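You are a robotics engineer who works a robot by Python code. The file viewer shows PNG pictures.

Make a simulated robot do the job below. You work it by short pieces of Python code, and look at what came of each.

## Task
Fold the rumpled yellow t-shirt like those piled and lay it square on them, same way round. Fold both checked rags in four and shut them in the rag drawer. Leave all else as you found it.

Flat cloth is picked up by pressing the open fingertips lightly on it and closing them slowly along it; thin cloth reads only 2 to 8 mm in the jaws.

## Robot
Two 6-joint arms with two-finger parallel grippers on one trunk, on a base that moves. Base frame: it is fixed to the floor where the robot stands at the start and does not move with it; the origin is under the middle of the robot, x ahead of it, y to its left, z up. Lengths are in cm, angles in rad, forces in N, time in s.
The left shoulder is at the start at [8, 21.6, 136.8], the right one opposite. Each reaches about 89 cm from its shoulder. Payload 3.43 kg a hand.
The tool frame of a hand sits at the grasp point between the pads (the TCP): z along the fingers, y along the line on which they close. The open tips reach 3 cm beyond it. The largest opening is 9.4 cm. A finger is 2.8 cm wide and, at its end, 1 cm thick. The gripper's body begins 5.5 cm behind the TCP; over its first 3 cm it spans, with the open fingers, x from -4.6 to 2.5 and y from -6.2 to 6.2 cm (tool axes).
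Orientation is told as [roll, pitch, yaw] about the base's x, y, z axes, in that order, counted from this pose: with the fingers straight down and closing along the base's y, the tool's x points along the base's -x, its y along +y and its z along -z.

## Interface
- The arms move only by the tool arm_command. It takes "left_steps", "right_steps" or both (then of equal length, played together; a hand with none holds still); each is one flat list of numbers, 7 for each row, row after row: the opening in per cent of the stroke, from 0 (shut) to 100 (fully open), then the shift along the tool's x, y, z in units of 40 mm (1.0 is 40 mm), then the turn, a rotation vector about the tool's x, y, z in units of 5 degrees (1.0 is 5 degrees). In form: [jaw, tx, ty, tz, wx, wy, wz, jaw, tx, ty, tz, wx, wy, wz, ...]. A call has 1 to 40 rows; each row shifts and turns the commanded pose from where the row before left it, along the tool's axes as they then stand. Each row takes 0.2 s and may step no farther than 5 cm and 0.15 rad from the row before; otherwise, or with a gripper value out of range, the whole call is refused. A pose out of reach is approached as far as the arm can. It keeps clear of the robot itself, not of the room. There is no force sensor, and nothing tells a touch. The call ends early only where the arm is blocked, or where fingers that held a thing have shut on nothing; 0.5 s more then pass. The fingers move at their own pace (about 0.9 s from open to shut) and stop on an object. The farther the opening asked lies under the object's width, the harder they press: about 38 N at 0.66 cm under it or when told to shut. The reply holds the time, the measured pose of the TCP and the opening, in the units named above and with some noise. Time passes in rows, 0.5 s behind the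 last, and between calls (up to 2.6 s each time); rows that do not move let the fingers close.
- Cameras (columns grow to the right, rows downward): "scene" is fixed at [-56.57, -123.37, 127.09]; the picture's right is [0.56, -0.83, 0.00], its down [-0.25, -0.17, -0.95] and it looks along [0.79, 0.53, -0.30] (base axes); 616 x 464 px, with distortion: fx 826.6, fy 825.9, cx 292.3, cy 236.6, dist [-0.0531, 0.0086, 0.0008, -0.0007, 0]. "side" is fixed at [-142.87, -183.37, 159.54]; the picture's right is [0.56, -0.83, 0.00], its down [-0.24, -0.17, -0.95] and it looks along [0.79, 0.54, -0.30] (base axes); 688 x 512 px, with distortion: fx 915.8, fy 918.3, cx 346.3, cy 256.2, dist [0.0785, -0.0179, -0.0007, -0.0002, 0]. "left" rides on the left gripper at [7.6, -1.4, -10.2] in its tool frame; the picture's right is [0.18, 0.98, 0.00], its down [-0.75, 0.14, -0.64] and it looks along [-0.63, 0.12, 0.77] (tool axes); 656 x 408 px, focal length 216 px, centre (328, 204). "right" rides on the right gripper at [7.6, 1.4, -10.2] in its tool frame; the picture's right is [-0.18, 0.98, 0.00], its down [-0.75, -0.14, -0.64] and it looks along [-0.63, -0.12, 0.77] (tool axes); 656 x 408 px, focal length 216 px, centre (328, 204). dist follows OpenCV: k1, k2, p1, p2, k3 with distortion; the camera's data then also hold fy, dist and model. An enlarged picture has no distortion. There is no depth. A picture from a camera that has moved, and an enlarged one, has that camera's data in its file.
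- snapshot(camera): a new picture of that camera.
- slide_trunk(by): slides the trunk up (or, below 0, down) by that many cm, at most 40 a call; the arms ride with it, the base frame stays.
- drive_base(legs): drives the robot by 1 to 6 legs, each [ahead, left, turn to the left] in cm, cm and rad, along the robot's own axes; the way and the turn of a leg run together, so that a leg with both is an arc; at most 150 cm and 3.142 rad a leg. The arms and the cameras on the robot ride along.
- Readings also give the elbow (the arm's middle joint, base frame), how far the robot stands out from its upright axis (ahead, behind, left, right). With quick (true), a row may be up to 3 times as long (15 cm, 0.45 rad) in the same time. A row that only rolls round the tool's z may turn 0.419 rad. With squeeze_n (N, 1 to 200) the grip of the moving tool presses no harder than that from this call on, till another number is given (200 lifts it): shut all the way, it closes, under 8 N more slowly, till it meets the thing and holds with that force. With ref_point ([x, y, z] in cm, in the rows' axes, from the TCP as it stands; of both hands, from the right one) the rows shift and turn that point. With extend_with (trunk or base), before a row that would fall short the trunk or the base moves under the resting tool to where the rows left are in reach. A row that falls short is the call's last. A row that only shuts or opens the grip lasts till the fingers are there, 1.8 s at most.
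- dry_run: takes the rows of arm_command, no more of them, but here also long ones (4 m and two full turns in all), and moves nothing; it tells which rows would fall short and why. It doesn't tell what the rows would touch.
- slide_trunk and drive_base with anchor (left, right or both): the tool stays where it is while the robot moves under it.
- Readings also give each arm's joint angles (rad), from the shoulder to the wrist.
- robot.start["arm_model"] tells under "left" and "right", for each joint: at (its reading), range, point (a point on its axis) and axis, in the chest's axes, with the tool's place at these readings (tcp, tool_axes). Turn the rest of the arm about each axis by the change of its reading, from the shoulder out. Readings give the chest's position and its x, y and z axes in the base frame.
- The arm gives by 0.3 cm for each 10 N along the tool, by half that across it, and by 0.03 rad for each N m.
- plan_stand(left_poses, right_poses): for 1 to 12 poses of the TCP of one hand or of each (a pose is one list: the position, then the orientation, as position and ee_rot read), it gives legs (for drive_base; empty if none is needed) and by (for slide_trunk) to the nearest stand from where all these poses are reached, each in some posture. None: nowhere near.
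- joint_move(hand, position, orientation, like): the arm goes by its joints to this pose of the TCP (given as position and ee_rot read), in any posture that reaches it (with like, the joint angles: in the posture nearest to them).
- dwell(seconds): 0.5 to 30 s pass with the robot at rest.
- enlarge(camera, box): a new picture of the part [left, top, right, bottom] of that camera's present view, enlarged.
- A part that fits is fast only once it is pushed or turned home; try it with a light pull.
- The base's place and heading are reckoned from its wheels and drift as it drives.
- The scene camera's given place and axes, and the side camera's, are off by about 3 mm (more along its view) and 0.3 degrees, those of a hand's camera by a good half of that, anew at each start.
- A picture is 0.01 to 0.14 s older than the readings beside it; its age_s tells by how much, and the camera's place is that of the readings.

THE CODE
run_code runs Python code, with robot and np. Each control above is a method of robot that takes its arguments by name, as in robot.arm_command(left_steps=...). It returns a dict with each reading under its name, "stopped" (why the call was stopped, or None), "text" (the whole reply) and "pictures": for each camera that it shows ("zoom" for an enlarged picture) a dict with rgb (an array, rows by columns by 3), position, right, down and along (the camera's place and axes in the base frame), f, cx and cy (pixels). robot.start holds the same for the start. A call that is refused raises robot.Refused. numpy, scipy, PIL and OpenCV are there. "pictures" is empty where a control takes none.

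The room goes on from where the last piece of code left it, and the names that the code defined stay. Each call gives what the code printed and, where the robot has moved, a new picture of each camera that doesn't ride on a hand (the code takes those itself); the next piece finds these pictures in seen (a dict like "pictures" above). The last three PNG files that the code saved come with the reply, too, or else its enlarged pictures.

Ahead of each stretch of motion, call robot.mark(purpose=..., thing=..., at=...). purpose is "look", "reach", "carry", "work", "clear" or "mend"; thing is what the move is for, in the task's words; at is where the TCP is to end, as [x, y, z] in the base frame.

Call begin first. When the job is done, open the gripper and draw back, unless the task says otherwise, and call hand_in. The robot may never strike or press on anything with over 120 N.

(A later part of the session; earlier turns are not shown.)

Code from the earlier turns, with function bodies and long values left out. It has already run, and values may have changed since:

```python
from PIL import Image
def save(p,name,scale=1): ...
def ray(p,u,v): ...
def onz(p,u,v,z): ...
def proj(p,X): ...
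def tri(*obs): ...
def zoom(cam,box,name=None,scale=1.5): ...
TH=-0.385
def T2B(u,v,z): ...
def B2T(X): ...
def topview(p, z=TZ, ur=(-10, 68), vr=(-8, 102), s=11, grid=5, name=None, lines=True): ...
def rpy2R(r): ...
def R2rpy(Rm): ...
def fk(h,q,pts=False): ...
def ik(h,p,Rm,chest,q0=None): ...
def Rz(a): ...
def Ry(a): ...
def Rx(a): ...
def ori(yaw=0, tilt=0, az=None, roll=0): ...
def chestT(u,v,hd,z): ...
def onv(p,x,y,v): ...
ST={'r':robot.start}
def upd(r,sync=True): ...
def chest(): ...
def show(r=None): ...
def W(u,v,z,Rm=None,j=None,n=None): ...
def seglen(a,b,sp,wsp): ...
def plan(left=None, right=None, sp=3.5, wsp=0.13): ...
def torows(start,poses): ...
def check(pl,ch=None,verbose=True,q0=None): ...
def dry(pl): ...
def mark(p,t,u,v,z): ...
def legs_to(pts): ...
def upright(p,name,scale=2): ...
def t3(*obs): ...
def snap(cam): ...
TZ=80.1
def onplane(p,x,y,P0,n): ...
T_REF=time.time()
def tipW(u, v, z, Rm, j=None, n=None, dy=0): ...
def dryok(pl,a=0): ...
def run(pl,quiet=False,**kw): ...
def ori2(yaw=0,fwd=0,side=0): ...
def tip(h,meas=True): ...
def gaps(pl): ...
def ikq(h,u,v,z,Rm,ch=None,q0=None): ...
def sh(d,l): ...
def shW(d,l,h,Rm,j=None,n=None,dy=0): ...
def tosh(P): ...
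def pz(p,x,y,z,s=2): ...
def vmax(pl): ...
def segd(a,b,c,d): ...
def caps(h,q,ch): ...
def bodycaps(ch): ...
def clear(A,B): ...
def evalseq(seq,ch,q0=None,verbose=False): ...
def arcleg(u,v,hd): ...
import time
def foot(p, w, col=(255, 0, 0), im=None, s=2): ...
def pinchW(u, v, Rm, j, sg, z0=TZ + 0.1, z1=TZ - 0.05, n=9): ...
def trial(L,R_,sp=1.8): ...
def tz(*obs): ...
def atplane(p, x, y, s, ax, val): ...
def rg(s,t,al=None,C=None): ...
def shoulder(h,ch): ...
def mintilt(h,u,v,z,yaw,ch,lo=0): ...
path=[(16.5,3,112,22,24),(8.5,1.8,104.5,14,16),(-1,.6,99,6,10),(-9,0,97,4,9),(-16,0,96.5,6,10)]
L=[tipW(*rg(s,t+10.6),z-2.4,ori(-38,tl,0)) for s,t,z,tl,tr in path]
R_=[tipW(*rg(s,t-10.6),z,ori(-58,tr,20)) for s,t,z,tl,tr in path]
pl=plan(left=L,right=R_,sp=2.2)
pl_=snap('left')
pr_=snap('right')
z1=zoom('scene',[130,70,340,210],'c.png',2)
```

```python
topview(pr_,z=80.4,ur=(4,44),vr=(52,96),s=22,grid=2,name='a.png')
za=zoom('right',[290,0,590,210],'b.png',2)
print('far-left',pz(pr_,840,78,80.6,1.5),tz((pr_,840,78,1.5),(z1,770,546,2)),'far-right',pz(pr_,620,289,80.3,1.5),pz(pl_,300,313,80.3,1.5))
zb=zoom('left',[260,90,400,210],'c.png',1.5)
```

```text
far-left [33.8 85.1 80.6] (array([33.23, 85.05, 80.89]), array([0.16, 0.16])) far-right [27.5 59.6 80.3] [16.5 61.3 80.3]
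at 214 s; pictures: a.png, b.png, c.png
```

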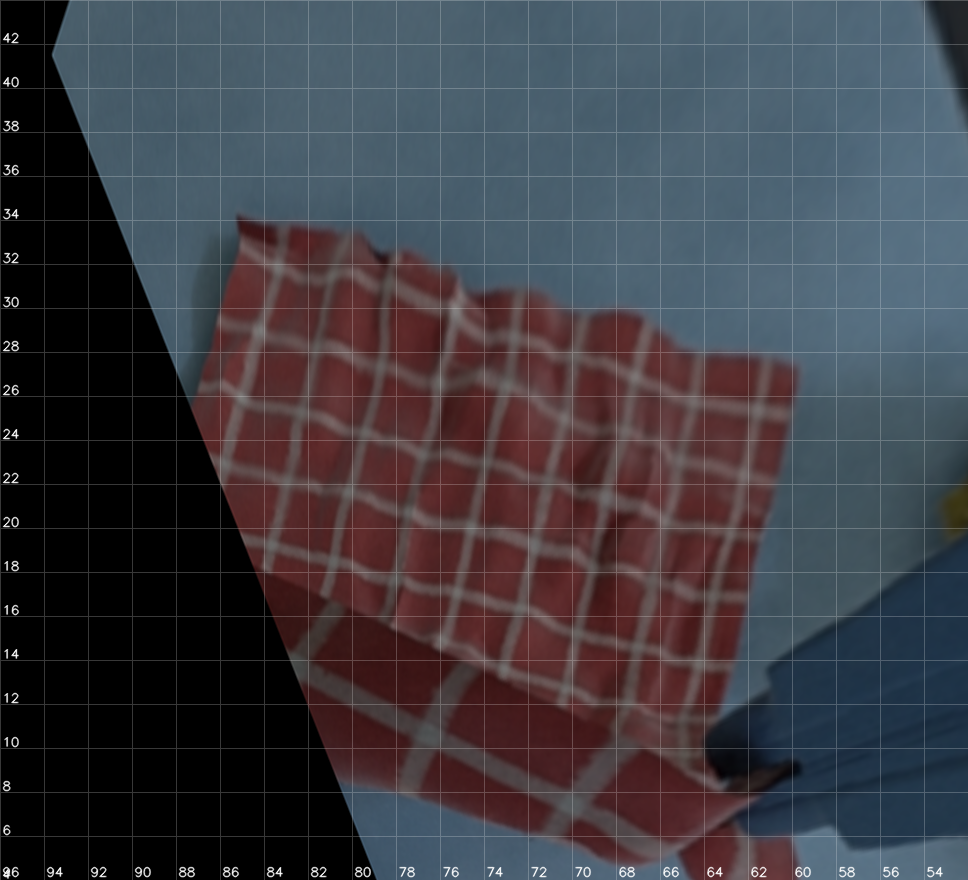

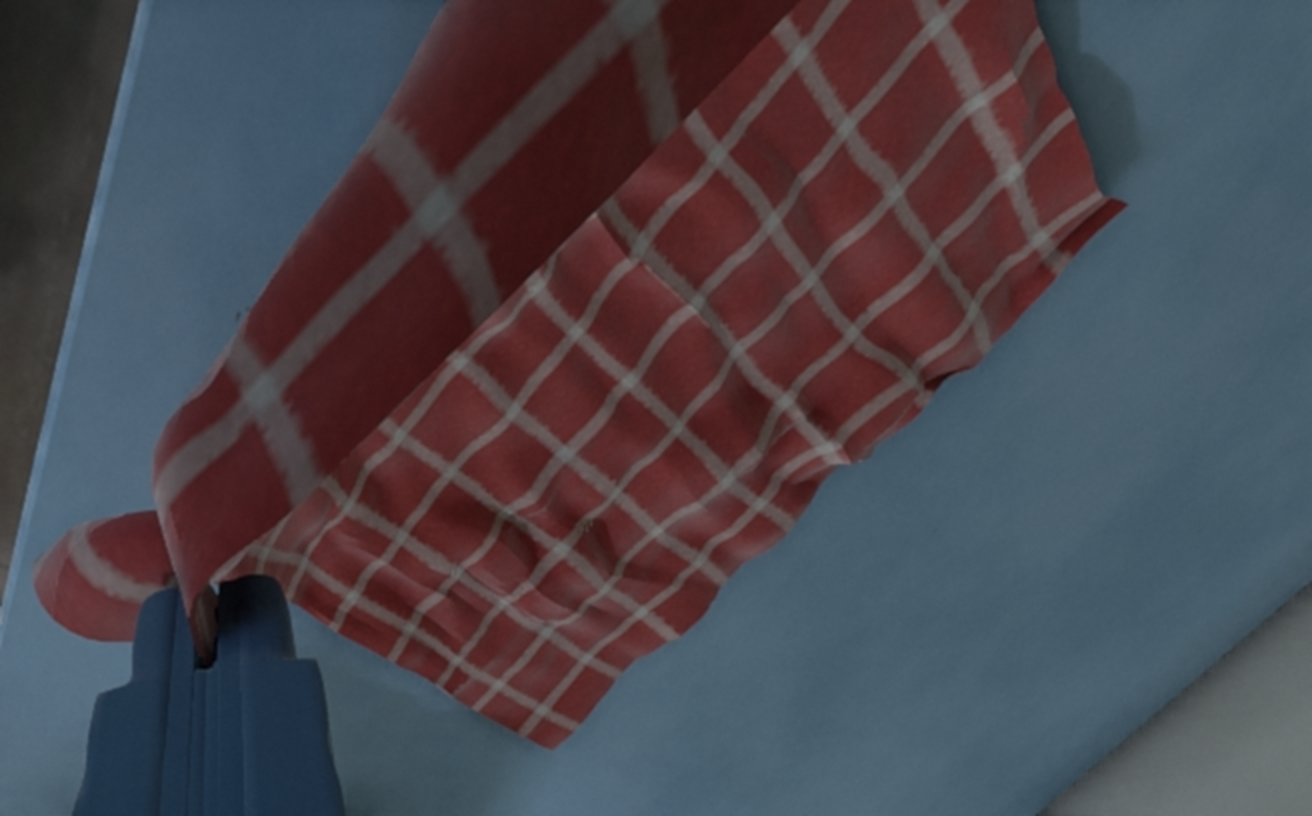

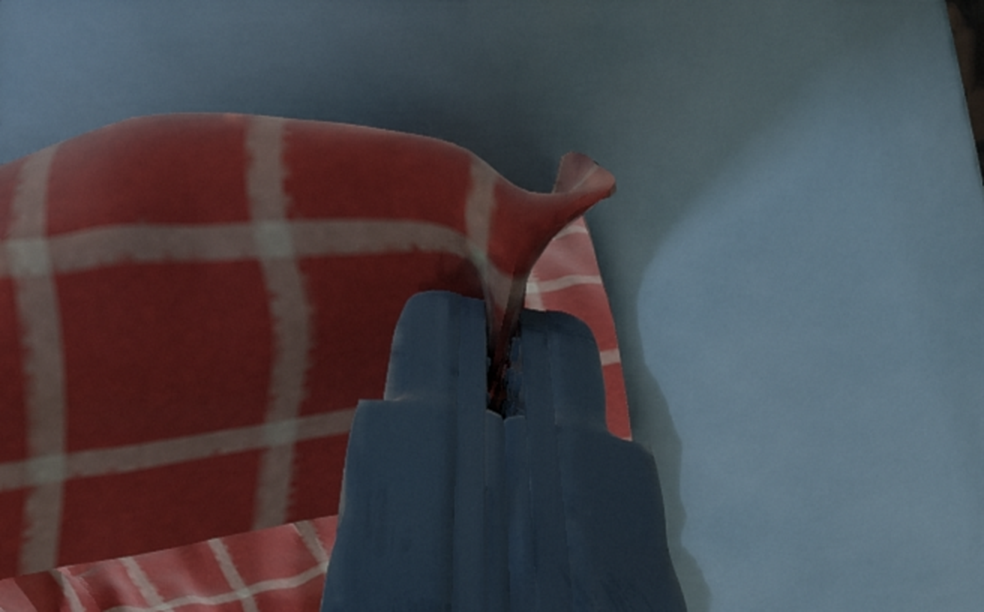

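```python
AL=-13.2;CC=np.array([30.5,72.4])
mark('work','red checked rag',28.5,73,84)
L=[tipW(*rg(-18,10.7),93.6,ori(-33,4,0)),tipW(*rg(-10,10.6),91,ori(-29,8,-5)),tipW(*rg(-4.4,10.6),86,ori(-26,14,-5)),tipW(*rg(-2.6,10.6),83,ori(-25,16,-5))]
R_=[tipW(*rg(-18.5,-10.5),95,ori(-68,5,20)),tipW(*rg(-10.8,-10.6),91.6,ori(-79,0,20)),tipW(*rg(-5.3,-10.6),86.2,ori(-87,-3,0)),tipW(*rg(-3.5,-10.6),83,ori(-90,-4,0))]
pl=plan(left=L,right=R_,sp=2.2)
print(gaps(pl))
if check(pl): run(pl)
pl_=snap('left');pr_=snap('right')
save(pr_,'a.png',1.8);save(pl_,'b.png',1.8)
z1=zoom('scene',[170,120,310,200],'c.png',2)
```

```text
[21.3 21.3 21.3 21.3 21.2 21.2 21.2 21.2 21.2 21.2 21.2 21.2 21.2 21.2]
left 14 rows; bad [] .. [] maxjump 0.09 qmin [-0.08 -0.09  1.12  0.01 -1.82 -0.8 ] qmax [ 0.06  0.31  1.99  0.03 -1.16 -0.46] elbow zmin 110.0 umin -21.0
right 14 rows; bad [] .. [] maxjump 0.13 qmin [-0.85 -0.04  0.96 -0.09 -1.85  1.96] qmax [-0.38  0.44  2.01  0.03 -1.46  2.05] elbow zmin 110.0 umin -16.0
left uvz [29.61 83.25 85.91] rpy [  5.7 -15.  -26. ] w 0.28 q [-0.09  0.31  0.    1.13  0.03 -1.16 -0.46] elbow [ -7.  83. 113.]
right uvz [24.97 62.77 86.03] rpy [ -4.1  -0.  -90. ] w 0.18 q [-0.38  0.43  0.    0.97  0.03 -1.47  2.05] elbow [ -1.  49. 115.]
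t 217.9 stopped None base [-27.7  60.7] 5.5 chest z 146.78
at 218 s; pictures: scene, side, a.png, b.png, c.png
```

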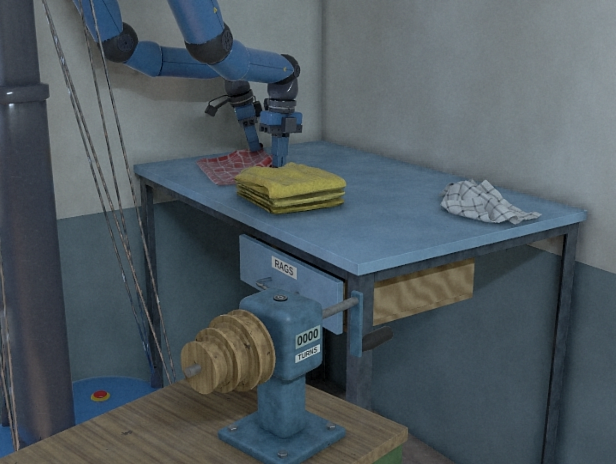

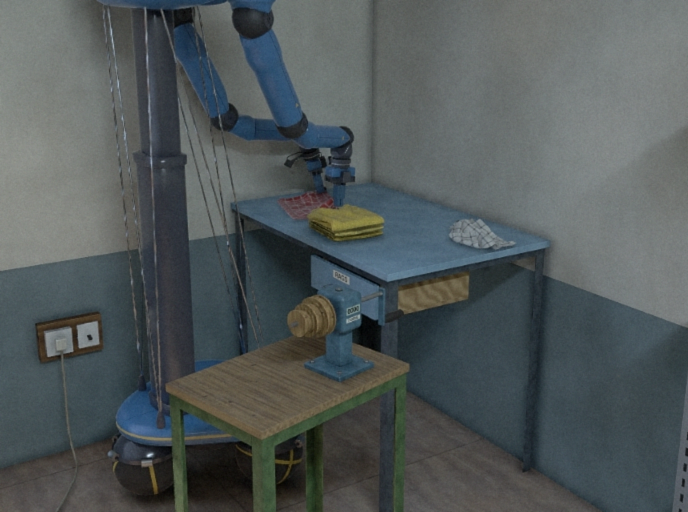

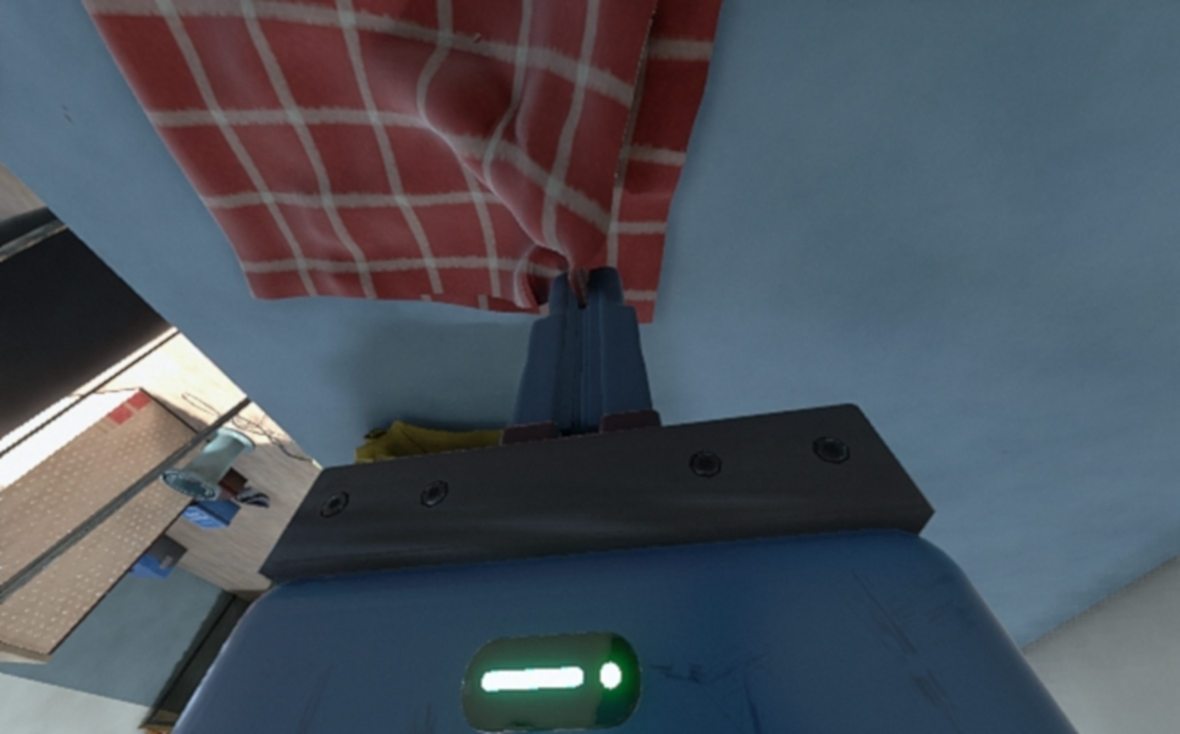

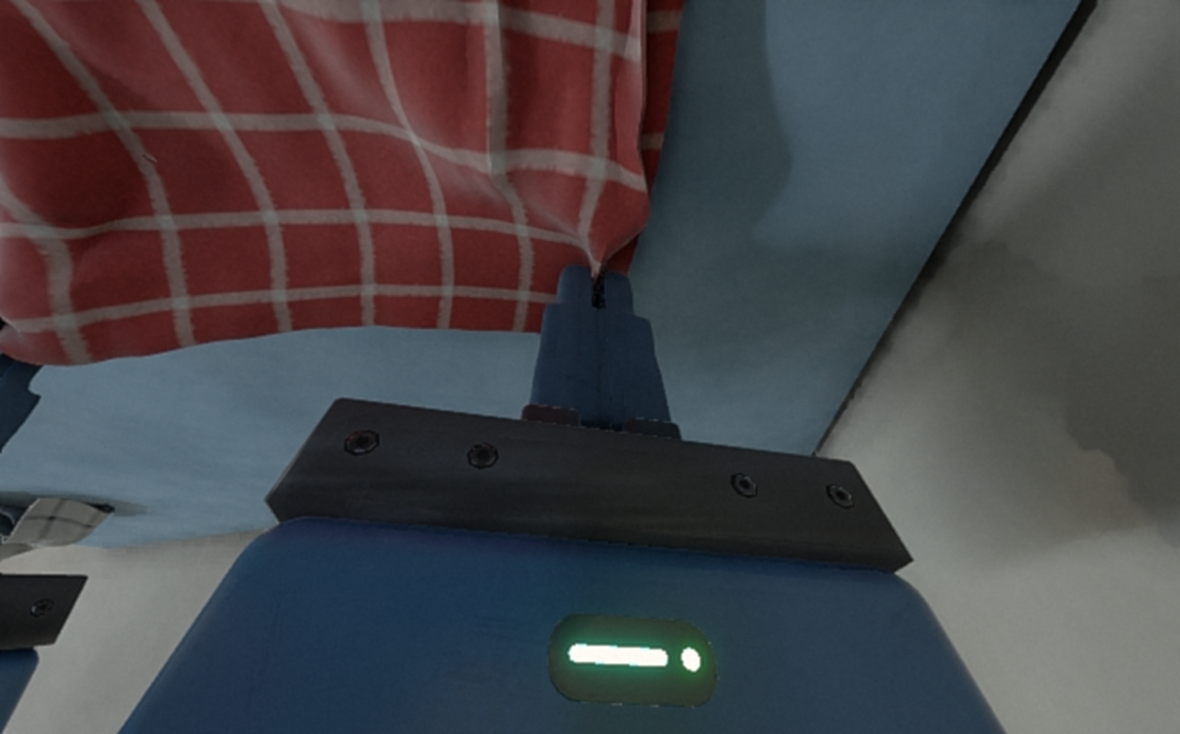

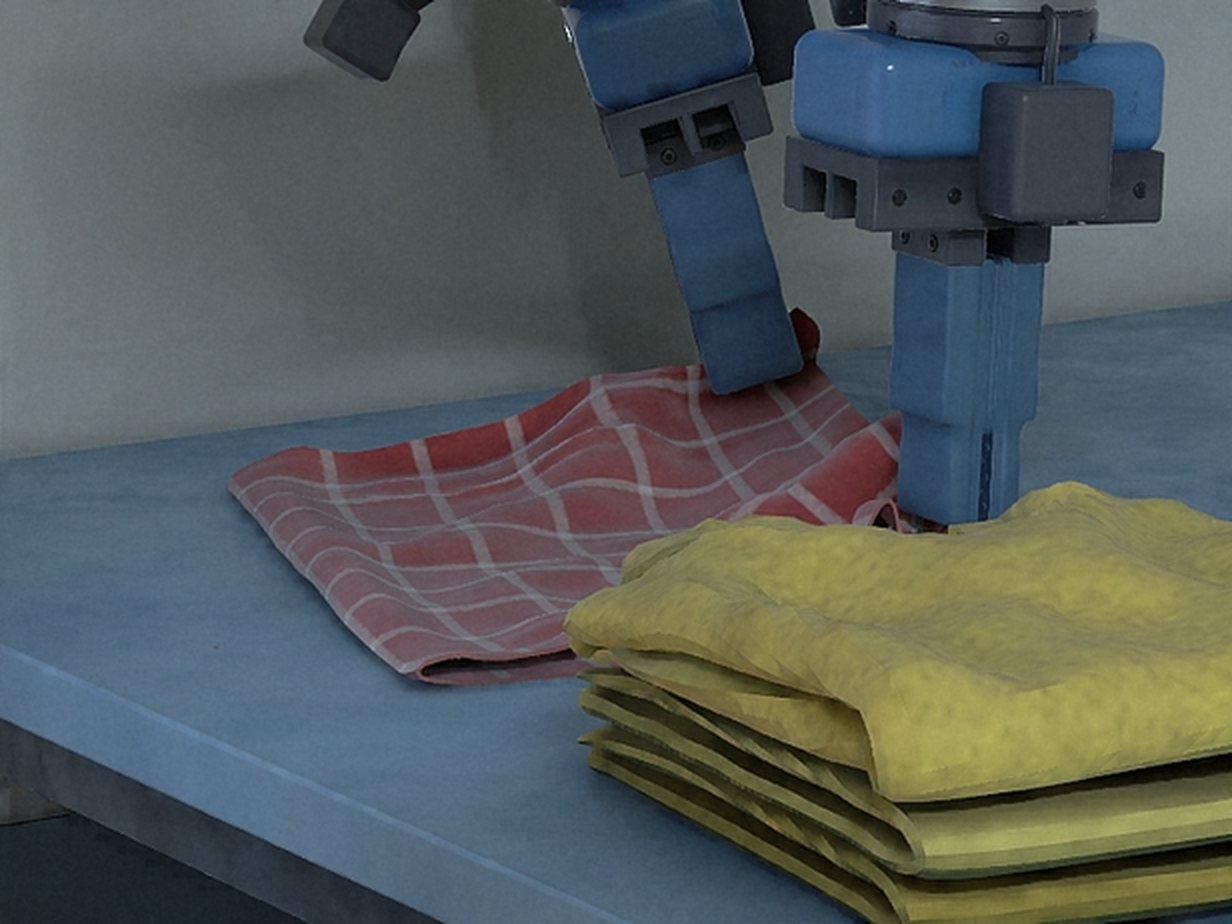

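```python
def st_(P,al=None,C=None):
    al=np.radians(AL if al is None else al);C=CC if C is None else C;d=np.array(P[:2])-C
    return np.round([d@[np.cos(al),np.sin(al)],d@[-np.sin(al),np.cos(al)]],1)
for n,p,x,y,zz in (('L top edge',pl_,520,330,82.6),('L top edge mid',pl_,280,331,81.3),('L side upper',pl_,640,60,82),('L side lower',pl_,678,40,80.3),('R top edge',pr_,640,50,81.5),('R low edge',pr_,712,50,80.3),('R corner',pr_,653,322,80.3),('R fold corner',pr_,255,297,80.6),('R fold',pr_,90,5,80.6),('R side',pr_,400,298,80.8)):
    print(n,st_(pz(p,x,y,zz,1.8)))
```

```text
L top edge [-0.5  7.5]
L top edge mid [ 0.2 -4.1]
L side upper [-9.9 12.1]
L side lower [-9.8 13.3]
R top edge [-2.4 -3.1]
R low edge [-0.2 -3. ]
R corner [ -0.5 -13.3]
R fold corner [-20.2 -13.5]
R fold [-19.8  -2.8]
R side [-12.5 -12.7]
at 218 s; pictures: none, as the robot has not moved
```

```python
RL=ori(-25,16,-5);RR=ori(-92,-4,0)
L=[tipW(*rg(-2.0,10.7),81.3,RL,n=3)];R_=[tipW(*rg(-2.5,-10.7),81.1,RR)]
pl=plan(left=L,right=R_)
if check(pl): run(pl,quiet=True)
mark('clear','red checked rag',28,73,95)
L=[tipW(*rg(-2.0,11.7),81.4,RL,j=26,n=4),tipW(*rg(-1.9,12.9),81.5,RL,j=28,n=3),tipW(*rg(-1.8,13.1),85,RL,j=32,n=2),tipW(*rg(-9,12.5),93,ori(-22,10,-5),j=42)]
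R_=[tipW(*rg(-1.5,-10.7),81.1,RR,j=24),tipW(*rg(0,-10.8),81.2,RR,j=26),tipW(*rg(.3,-10.8),85,RR,j=30),tipW(*rg(-1,-2),94,ori(-70,4,20),j=42)]
pl=plan(left=L,right=R_,sp=3)
print(evalseq([dict(left=a,right=b) for a,b in zip(L,R_)],chest()))
if check(pl): run(pl)
pl_=snap('left');pr_=snap('right')
save(pr_,'a.png',1.8);save(pl_,'b.png',1.8)
z1=zoom('scene',[170,120,310,200],'c.png',2)
```

```text
left 3 rows; bad [] .. [] maxjump 0.04 qmin [-0.08  0.32  1.02  0.03 -1.14 -0.47] qmax [-0.08  0.35  1.09  0.03 -1.09 -0.46] elbow zmin 114.0 umin -7.0
right 3 rows; bad [] .. [] maxjump 0.06 qmin [-0.37  0.45  0.82  0.03 -1.43  2.05] qmax [-0.37  0.49  0.92  0.03 -1.37  2.06] elbow zmin 116.0 umin -0.0
(0.0, np.float64(2.5), np.float64(6.1))
left 14 rows; bad [] .. [] maxjump 0.11 qmin [-0.08  0.2   0.98  0.03 -1.65 -0.52] qmax [-0.01  0.37  1.62  0.05 -1.08 -0.47] elbow zmin 112.0 umin -11.0
right 14 rows; bad [] .. [] maxjump 0.13 qmin [-0.49  0.5   0.65 -0.02 -1.61  1.81] qmax [-0.33  0.58  1.13  0.03 -1.3   2.06] elbow zmin 117.0 umin 1.0
left uvz [24.04 86.6  95.94] rpy [  3.1  -9.4 -22.3] w 3.76 q [-0.01  0.2   0.    1.62  0.03 -1.65 -0.47] elbow [-11.  84. 112.]
right uvz [28.83 70.51 97.05] rpy [  3.9   0.1 -70.2] w 3.98 q [-0.49  0.55  0.    1.14 -0.01 -1.61  1.81] elbow [  1.  52. 118.]
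t 222.9 stopped None base [-27.7  60.7] 5.5 chest z 146.78
at 223 s; pictures: scene, side, a.png, b.png, c.png
```

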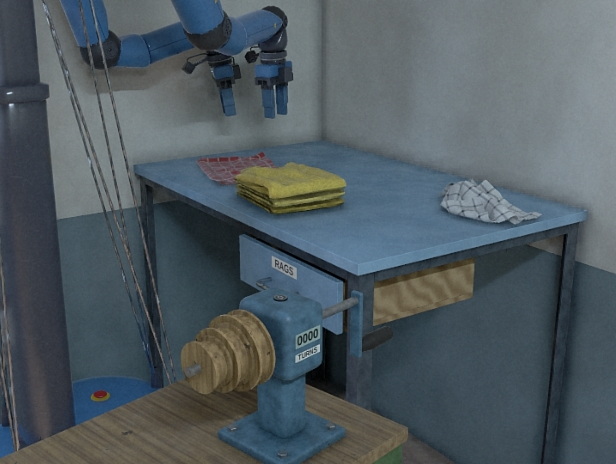

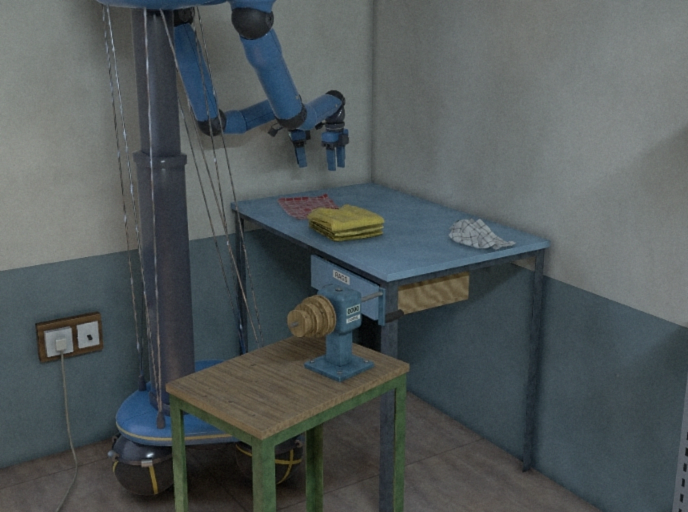

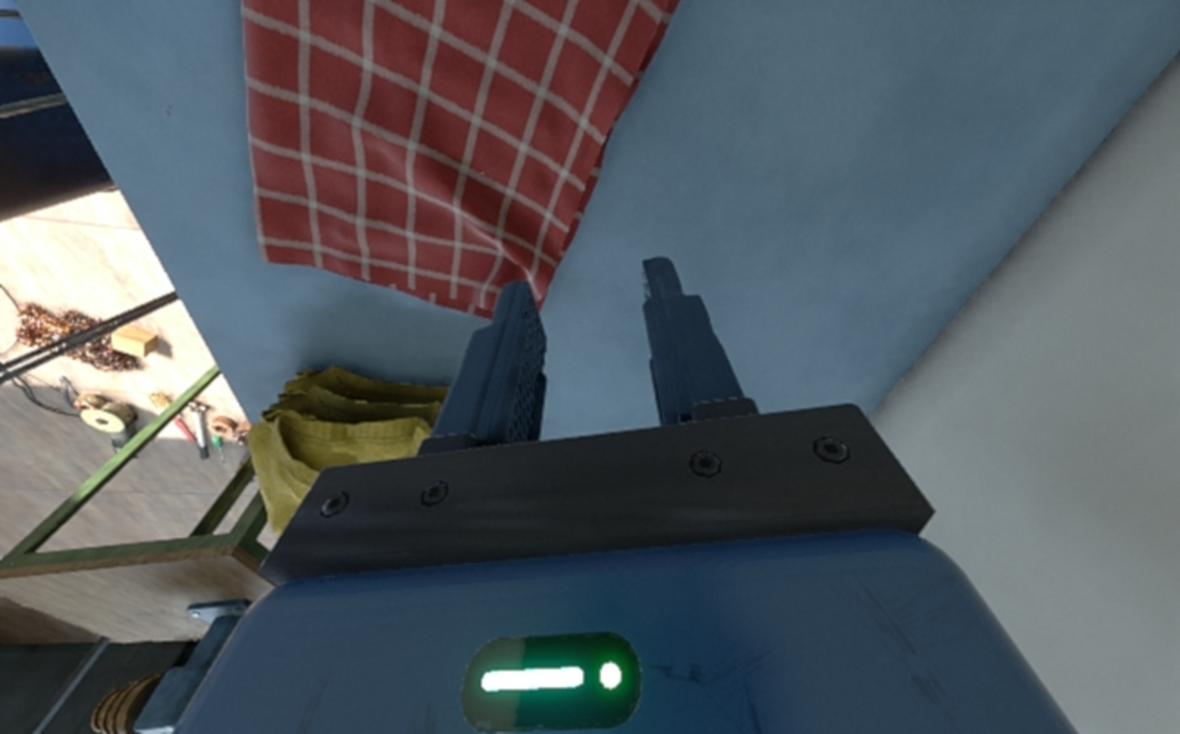

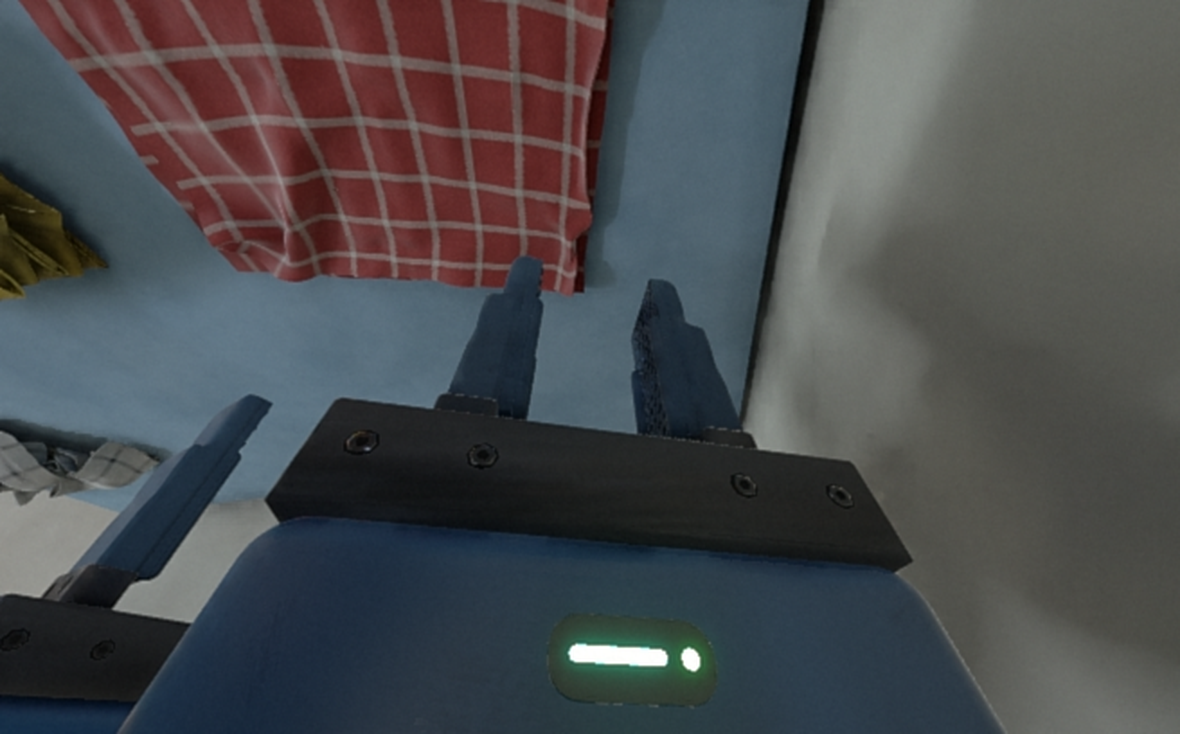

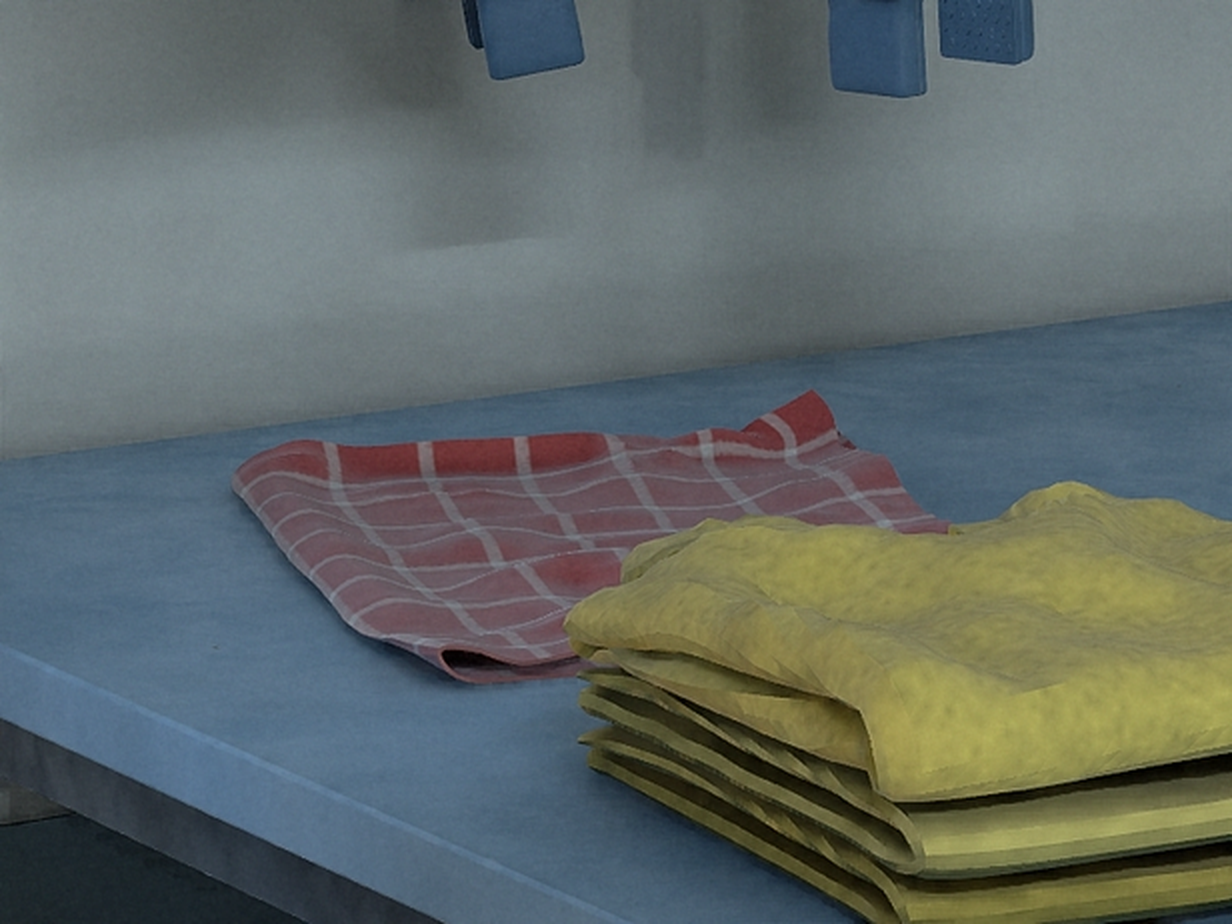

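```python
print((time.time()-T_REF)/60)
topview(pl_,z=80.6,ur=(6,40),vr=(54,94),s=22,grid=2,name='a.png')
print('far-left upper',st_(tz((pl_,573,294,1.8),(z1,812,390,2))[0]),tz((pl_,573,294,1.8),(z1,812,390,2)),'lower',st_(pz(pl_,584,293,80.4,1.8)),'low edge',st_(pz(pl_,609,30,80.3,1.8)),'near-left',st_(pz(z1,234,485,79.9,2)))
def orr(yaw,f,sd): return ori(AL+yaw,np.hypot(f,sd),AL+np.degrees(np.arctan2(sd,f)))
def foldseq(yr,fl=5):
    return [dict(left=tipW(*rg(-17.9,t),z,orr(0,fl+xl,sd)),right=tipW(*rg(-1.6,t),z,orr(yr,xr,sd))) for t,z,sd,xl,xr in ((12.5,80.1,-2,0,0),(10.8,80.1,-2,0,0),(7,87,0,4,0),(0,90.5,6,6,0),(-7,87,12,6,0),(-10.5,81.5,15,4,0),(-13,81.5,15,4,0))]
for st in ((-27.7,60.7,5.5,140),(-27.7,60.7,5.5,134),(-27,60,20,140),(-27,58,28,143),(-27,56,28,140)):
    print(st,[evalseq(foldseq(yr),chestT(*st)) for yr in (0,-20)])
evalseq(foldseq(0),chestT(-27,60,20,140),verbose=True)
```

```text
80.89933498303095
far-left upper [-0.3 11.8] (array([32.89, 84.  , 81.68]), array([0.07, 0.07])) lower [ 0.7 12.7] low edge [-15.2  13.6] near-left [-18.8  12.4]
(-27.7, 60.7, 5.5, 140) [(9.7, np.float64(0.1), np.float64(-2.9)), (9.7, np.float64(-0.5), np.float64(-2.9))]
(-27.7, 60.7, 5.5, 134) [(4.8, np.float64(-0.0), np.float64(-3.0)), (4.8, np.float64(0.2), np.float64(-3.0))]
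(-27, 60, 20, 140) [(2.9, np.float64(0.5), np.float64(-4.5)), (2.9, np.float64(1.4), np.float64(-4.5))]
(-27, 58, 28, 143) [(3.0, np.float64(0.6), np.float64(-4.8)), (3.0, np.float64(1.5), np.float64(-4.8))]
(-27, 56, 28, 140) [(2.6, np.float64(0.7), np.float64(-4.6)), (2.6, np.float64(1.8), np.float64(-4.6))]
   left [-0.18  0.17  1.48  0.07 -1.58 -0.4 ] 0.0 body 3.7   right [-0.43  0.93  0.22 -0.02 -1.13  1.01] 2.9 body 19.3 arms 0.5
   left [-0.22  0.15  1.5   0.06 -1.58 -0.36] 0.0 body 3.1   right [-0.41  0.92  0.22 -0.02 -1.14  1.  ] 1.8 body 19.3 arms 0.9
   left [-0.32  0.08  1.8   0.04 -1.72 -0.25] 0.0 body 2.1   right [-0.37  0.64  0.96  0.   -1.6   0.95] 0.0 body 13.2 arms 2.7
   left [-0.57  0.05  1.94 -0.1  -1.79 -0.04] 0.0 body -0.0   right [-0.25  0.41  1.46  0.07 -1.79  0.85] 0.0 body 8.1 arms 3.1
   left [-0.83  0.05  1.81 -0.25 -1.72  0.19] 0.0 body -2.7   right [-0.1   0.21  1.63  0.16 -1.7   0.72] 0.0 body 5.0 arms 3.1
   left [-0.94  0.1   1.57 -0.3  -1.61  0.34] 0.0 body -3.9   right [-0.01  0.12  1.56  0.22 -1.53  0.6 ] 0.0 body 4.5 arms 2.3
   left [-1.    0.13  1.54 -0.3  -1.63  0.39] 0.0 body -4.5   right [ 0.04  0.08  1.61  0.22 -1.55  0.55] 0.0 body 4.5 arms 1.4
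at 223 s; pictures: a.png
```

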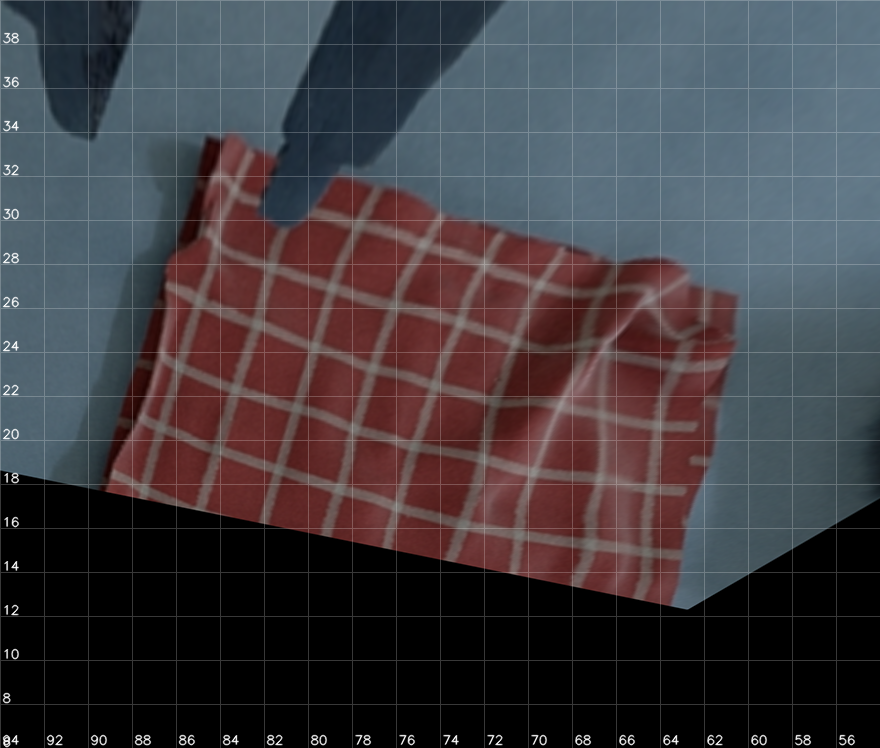

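```python
def evalq(seq,ch):
    q={h:np.array([0,.5,0,1.3,0,-1.6,0.]) for h in('left','right')};E=0;C=99;Bc=99;bc=bodycaps(ch);J=0;EL=999
    for st in seq:
        cp={}
        for h,w in st.items():
            qq,e=ik(h,w['p'],w['R'],ch,q[h]);q[h]=qq;E=max(E,e+(.5 if qq[3]<.35 else 0));cp[h]=caps(h,qq,ch);Bc=min(Bc,clear(cp[h][1:],bc));J=max(J,-qq[0]);EL=min(EL,cp[h][0][1][2])
        if len(cp)==2: C=min(C,clear(cp['left'],cp['right']))
    return [round(float(x),2) for x in (E,C,Bc,J,EL)]
sq=[foldseq(-12)[i] for i in (0,3,6)]
for st in ((-25,61,12,134),(-25,61,15,136),(-25,62.5,12,136),(-25,62.5,9,133),(-25,59,15,134),(-24,62.5,12,138),(-26,62.5,15,136)):
    print(st,evalq(sq,chestT(*st)))
print(ST['r']['text'][-900:])
```

```text
(-25, 61, 12, 134) [16.8, 1.92, -4.41, 0.96, 97.73]
(-25, 61, 15, 136) [16.63, 2.02, -4.75, 0.99, 99.74]
(-25, 62.5, 12, 136) [16.12, 1.94, -4.69, 0.99, 99.68]
(-25, 62.5, 9, 133) [16.74, 2.09, -4.43, 0.95, 96.66]
(-25, 59, 15, 134) [17.17, 1.82, -4.3, 0.95, 97.8]
(-24, 62.5, 12, 138) [15.75, 1.76, -4.8, 1.01, 101.6]
(-26, 62.5, 15, 136) [16.24, 2.17, -4.76, 1.0, 99.89]
t: 222.9
left_position: [116.4, 14.13, 95.94]
left_ee_rot: [0.054, -0.164, -0.775]
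left_width: 3.76
left_joint angles: [-0.01, 0.195, 0.0, 1.623, 0.028, -1.648, -0.471]
left_elbow: [82.9, 24.9, 112.0]
right_position: [114.8, -2.58, 97.05]
right_ee_rot: [0.068, 0.002, -1.611]
right_width: 3.98
right_joint angles: [-0.487, 0.545, 0.0, 1.136, -0.014, -1.614, 1.813]
right_elbow: [82.1, -9.0, 117.7]
left joints allow a turn about the tool's z of: [2.443, -3.491]
right joints allow a turn about the tool's z of: [1.047, -4.712]
trunk travel left (down, up): [-79.9, 4.1]
robot x, y, heading: [58.77, 9.59, -0.289]
stands out: [62.0, 40.0, 34.0, 35.0]
chest position: [58.97, 9.55, 146.78]
chest axes: [[0.96, -0.28, -0.0001], [0.28, 0.96, -0.0002], [0.0001, 0.0002, 1.0]]
at 223 s; pictures: none, as the robot has not moved
```

```python
def evalq(seq,ch):
    E=0;C=99;Bc=99;bc=bodycaps(ch);J=0;EL=999
    for st in seq:
        cp={}
        for h,w in st.items():
            qq,e=ik(h,w['p'],w['R'],ch,np.array([0,.5,0,1.3,0,-1.6,0.]));E=max(E,e+(.5 if qq[3]<.35 else 0));cp[h]=caps(h,qq,ch);Bc=min(Bc,clear(cp[h][1:],bc));J=max(J,-qq[0]);EL=min(EL,cp[h][0][1][2])
        if len(cp)==2: C=min(C,clear(cp['left'],cp['right']))
    return [round(float(x),2) for x in (E,C,Bc,J,EL)]
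sq=[dict(left=tipW(*rg(-17.7,t),z,orr(0,5+xl,sd)),right=tipW(*rg(-1.6,t),z,orr(-10,xr,sd))) for t,z,sd,xl,xr in ((12.3,80.1,-1,0,0),(0,90.5,2,6,0),(-12.5,81.5,4,2,0))]
for st in ((-27.7,60.7,5.5,128),(-25,61,12,134),(-25,61,15,136),(-25,62.5,9,133),(-25,59,15,134),(-25,58,18,136),(-24.5,60,10,131),(-26,56,22,135)):
    print(st,evalq(sq,chestT(*st)))
```

```text
(-27.7, 60.7, 5.5, 128) [4.19, 0.63, -1.79, 0.69, 91.74]
(-25, 61, 12, 134) [1.31, 1.83, -2.99, 0.82, 97.74]
(-25, 61, 15, 136) [1.19, 1.92, -3.26, 0.86, 99.76]
(-25, 62.5, 9, 133) [1.04, 1.6, -2.98, 0.82, 96.67]
(-25, 59, 15, 134) [1.49, 1.72, -2.89, 0.81, 97.83]
(-25, 58, 18, 136) [1.91, 1.47, -2.96, 0.83, 99.83]
(-24.5, 60, 10, 131) [2.2, 1.76, -2.64, 0.78, 94.63]
(-26, 56, 22, 135) [1.94, 1.46, -2.8, 0.82, 99.07]
at 223 s; pictures: none, as the robot has not moved
```

```python
sq=[dict(left=tipW(*rg(-17.9,t),z,orr(0,5+xl,sd)),right=tipW(*rg(-2.0,t),z,orr(-10,xr,sd))) for t,z,sd,xl,xr in ((12.3,80.1,0,0,2),(0,90.5,2,6,0),(-12.3,81.5,2,2,0))]
for st in ((-25,62.5,13,134),(-25,62.5,15,136),(-25,61.5,16,134),(-24.5,62,14,135),(-25,62.5,12,131)):
    print(st,evalq(sq,chestT(*st)))
```

```text
(-25, 62.5, 13, 134) [0.08, 1.68, -3.18, 0.85, 97.8]
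(-25, 62.5, 15, 136) [0.0, 1.8, -3.39, 0.87, 99.78]
(-25, 61.5, 16, 134) [0.03, 1.8, -3.36, 0.86, 97.91]
(-24.5, 62, 14, 135) [0.0, 1.8, -3.29, 0.86, 98.73]
(-25, 62.5, 12, 131) [2.17, 0.58, -3.19, 0.83, 94.75]
at 223 s; pictures: none, as the robot has not moved
```

```python
def pre(w,u,v,hd,dz=0):
    # the waypoint to take now so that the hand is at w after the base has gone to (u,v,hd) and the trunk by dz
    x,y,h=ST['r']['robot x, y, heading'];Q=Rz(h-(TH+np.radians(hd)))
    return dict(p=np.array([x,y,-dz])+Q@(w['p']-T2B(u,v,0)),R=Q@w['R'],j=w['j'],n=w['n'])
stand=(-24.5,62.3,15)
mark('reach','red checked rag',24,86.5,88)
RL=orr(0,5,0);RR=orr(-10,2,0)
L=[pre(tipW(*rg(-17.9,12.3),85,RL,j=42),*stand,-11.3)];R_=[pre(tipW(*rg(-2.2,11.8),85,RR,j=42),*stand,-11.3)]
print(evalseq([dict(left=L[0],right=R_[0])],chest(),verbose=True))
pl=plan(left=L,right=R_,wsp=.145)
print([evalseq([dict(left=dict(p=a[0],R=a[1]),right=dict(p=b[0],R=b[1]))],chest())[1] for a,b in zip(pl['left'],pl['right'])])
if check(pl) and run(pl,quiet=True):
    r=robot.drive_base(legs=[arcleg(*stand)]);upd(r);show()
    print(st_(tip('left')),st_(tip('right')),tip('left'),tip('right'))
    pl1=snap('left');pr1=snap('right')
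    save(pr1,'a.png',1.8);save(pl1,'b.png',1.8)
```

```text
left [-0.17  0.05  1.91  0.03 -1.89 -0.32] 0.0 body 3.4   right [-0.51  0.7   0.94 -0.03 -1.62  1.19] 0.0 body 13.1 arms 1.4
(0.0, np.float64(1.4), np.float64(3.4))
[np.float64(1.7), np.float64(0.7), np.float64(0.3), np.float64(0.6), np.float64(1.4)]
left 5 rows; bad [] .. [] maxjump 0.06 qmin [-0.17  0.05  1.69  0.03 -1.89 -0.45] qmax [-0.04  0.16  1.91  0.03 -1.7  -0.32] elbow zmin 111.0 umin -16.0
right 5 rows; bad [] .. [] maxjump 0.13 qmin [-0.51  0.58  0.94 -0.03 -1.62  1.19] qmax [-0.49  0.7   1.1  -0.02 -1.61  1.68] elbow zmin 118.0 umin 2.0
left uvz [15.69 88.82 99.15] rpy [ -0.1  -4.8 -12.9] w 3.76 q [-0.17  0.06  0.    1.92  0.03 -1.89 -0.32] elbow [-17.  86. 111.]
right uvz [31.05 84.68 99.25] rpy [  0.1  -1.8 -23.3] w 3.98 q [-0.51  0.7   0.    0.94 -0.03 -1.62  1.19] elbow [  8.  62. 121.]
t 226.0 stopped None base [-24.   62.3] 15.5 chest z 146.77
[-17.9  12.6] [-2.2 12.1] [15.93737377 88.75296953 96.16058376] [31.13838314 84.64883277 96.25144738]
at 226 s; pictures: scene, side, a.png, b.png
```

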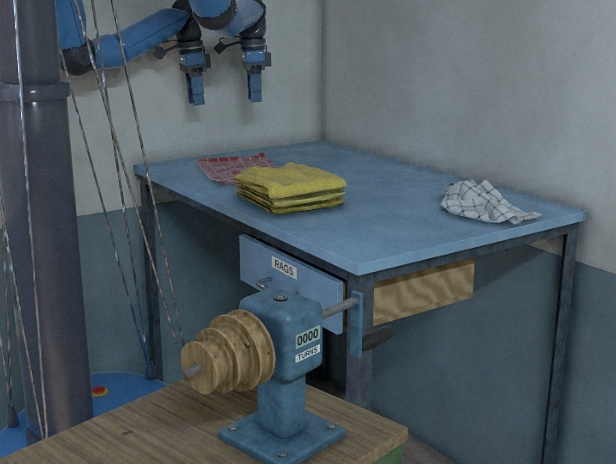

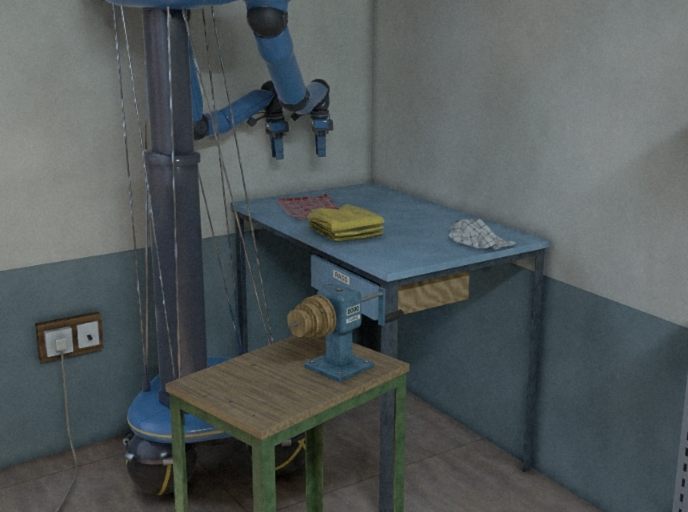

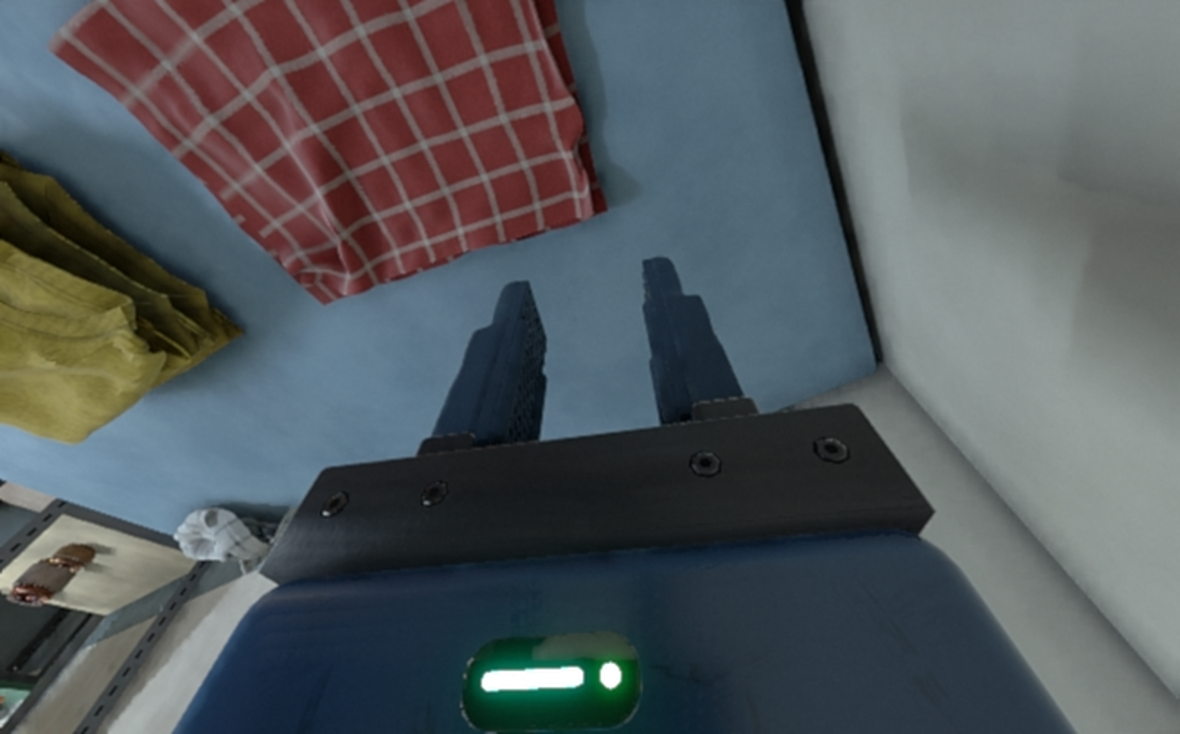

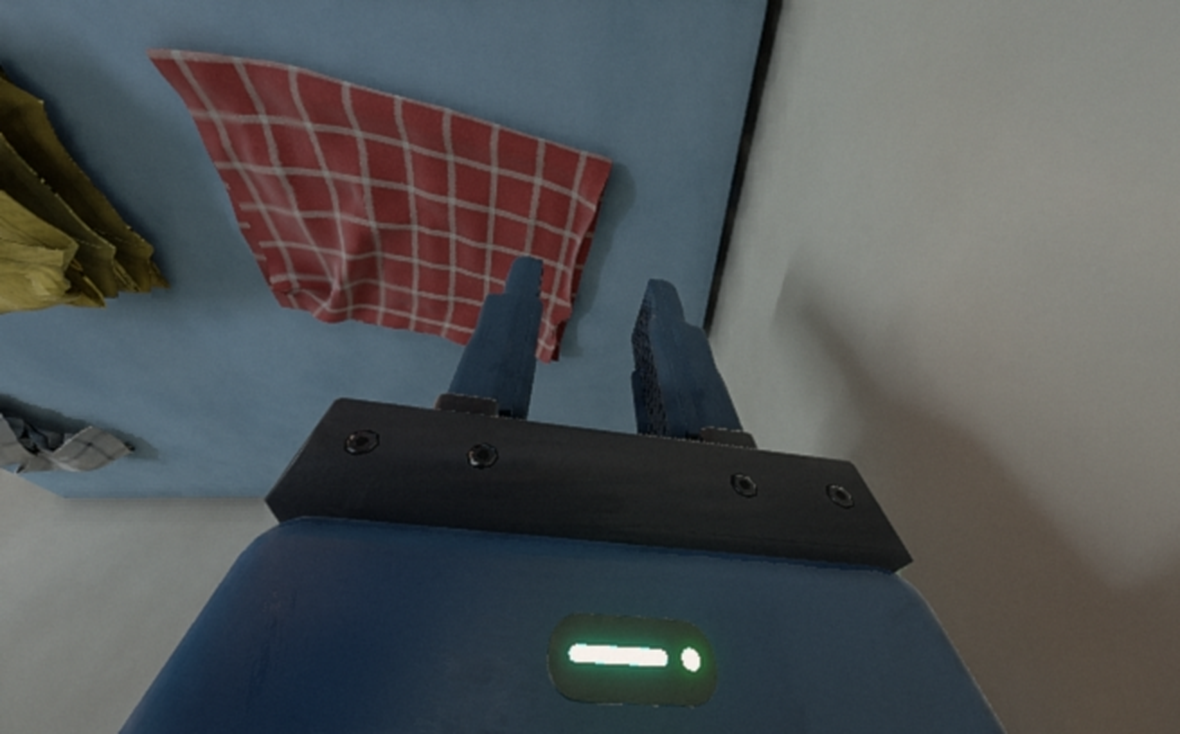

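```python
for n,p,x,y,zz in (('near-left',pl1,611,161,80.7),('near-right',pl1,148,50,80.7),('near mid',pl1,400,96,80.6),('far-right',pr1,326,303,80.4),('far-left low',pr1,606,209,80.5),('far-left up',pr1,594,213,81.6),('left low s-6',pr1,580,105,80.4),('right mid',pr1,207,185,80.4),('near-right2',pr1,51,47,80.7)):
    print(n,st_(pz(p,x,y,zz,1.8)))
upd(robot.slide_trunk(by=-11.5));show()
pl2=snap('left');pr2=snap('right')
za2=zoom('right',[220,60,440,220]);zb2=zoom('left',[220,60,440,220])
a=foot(za2,tipW(*rg(-2.0,12.2),TZ+.3,RR,j=42),s=1.5);b=foot(zb2,tipW(*rg(-17.9,12.8),TZ+.3,RL,j=42),s=1.5)
Image.fromarray(a).save('a.png');Image.fromarray(b).save('b.png')
```

```text
near-left [-18.6  13.7]
near-right [-19.2 -13.5]
near mid [-19.6   0.3]
far-right [ -0.8 -12.7]
far-left low [ 0.2 12.5]
far-left up [-0.2 11.7]
left low s-6 [-6.4 13.1]
right mid [-11.2 -13. ]
near-right2 [-19.5 -13.8]
left uvz [15.61 88.6  87.86] rpy [ -0.   -4.9 -12.9] w 3.76 q [-0.17  0.06  0.    1.92  0.03 -1.89 -0.32] elbow [-17.  86.  99.]
right uvz [30.94 84.44 87.95] rpy [  0.3  -1.8 -23.3] w 3.98 q [-0.51  0.7   0.    0.95 -0.03 -1.63  1.19] elbow [  8.  62. 110.]
t 228.0 stopped None base [-24.   62.3] 15.5 chest z 135.28
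at 228 s; pictures: scene, side, a.png, b.png
```

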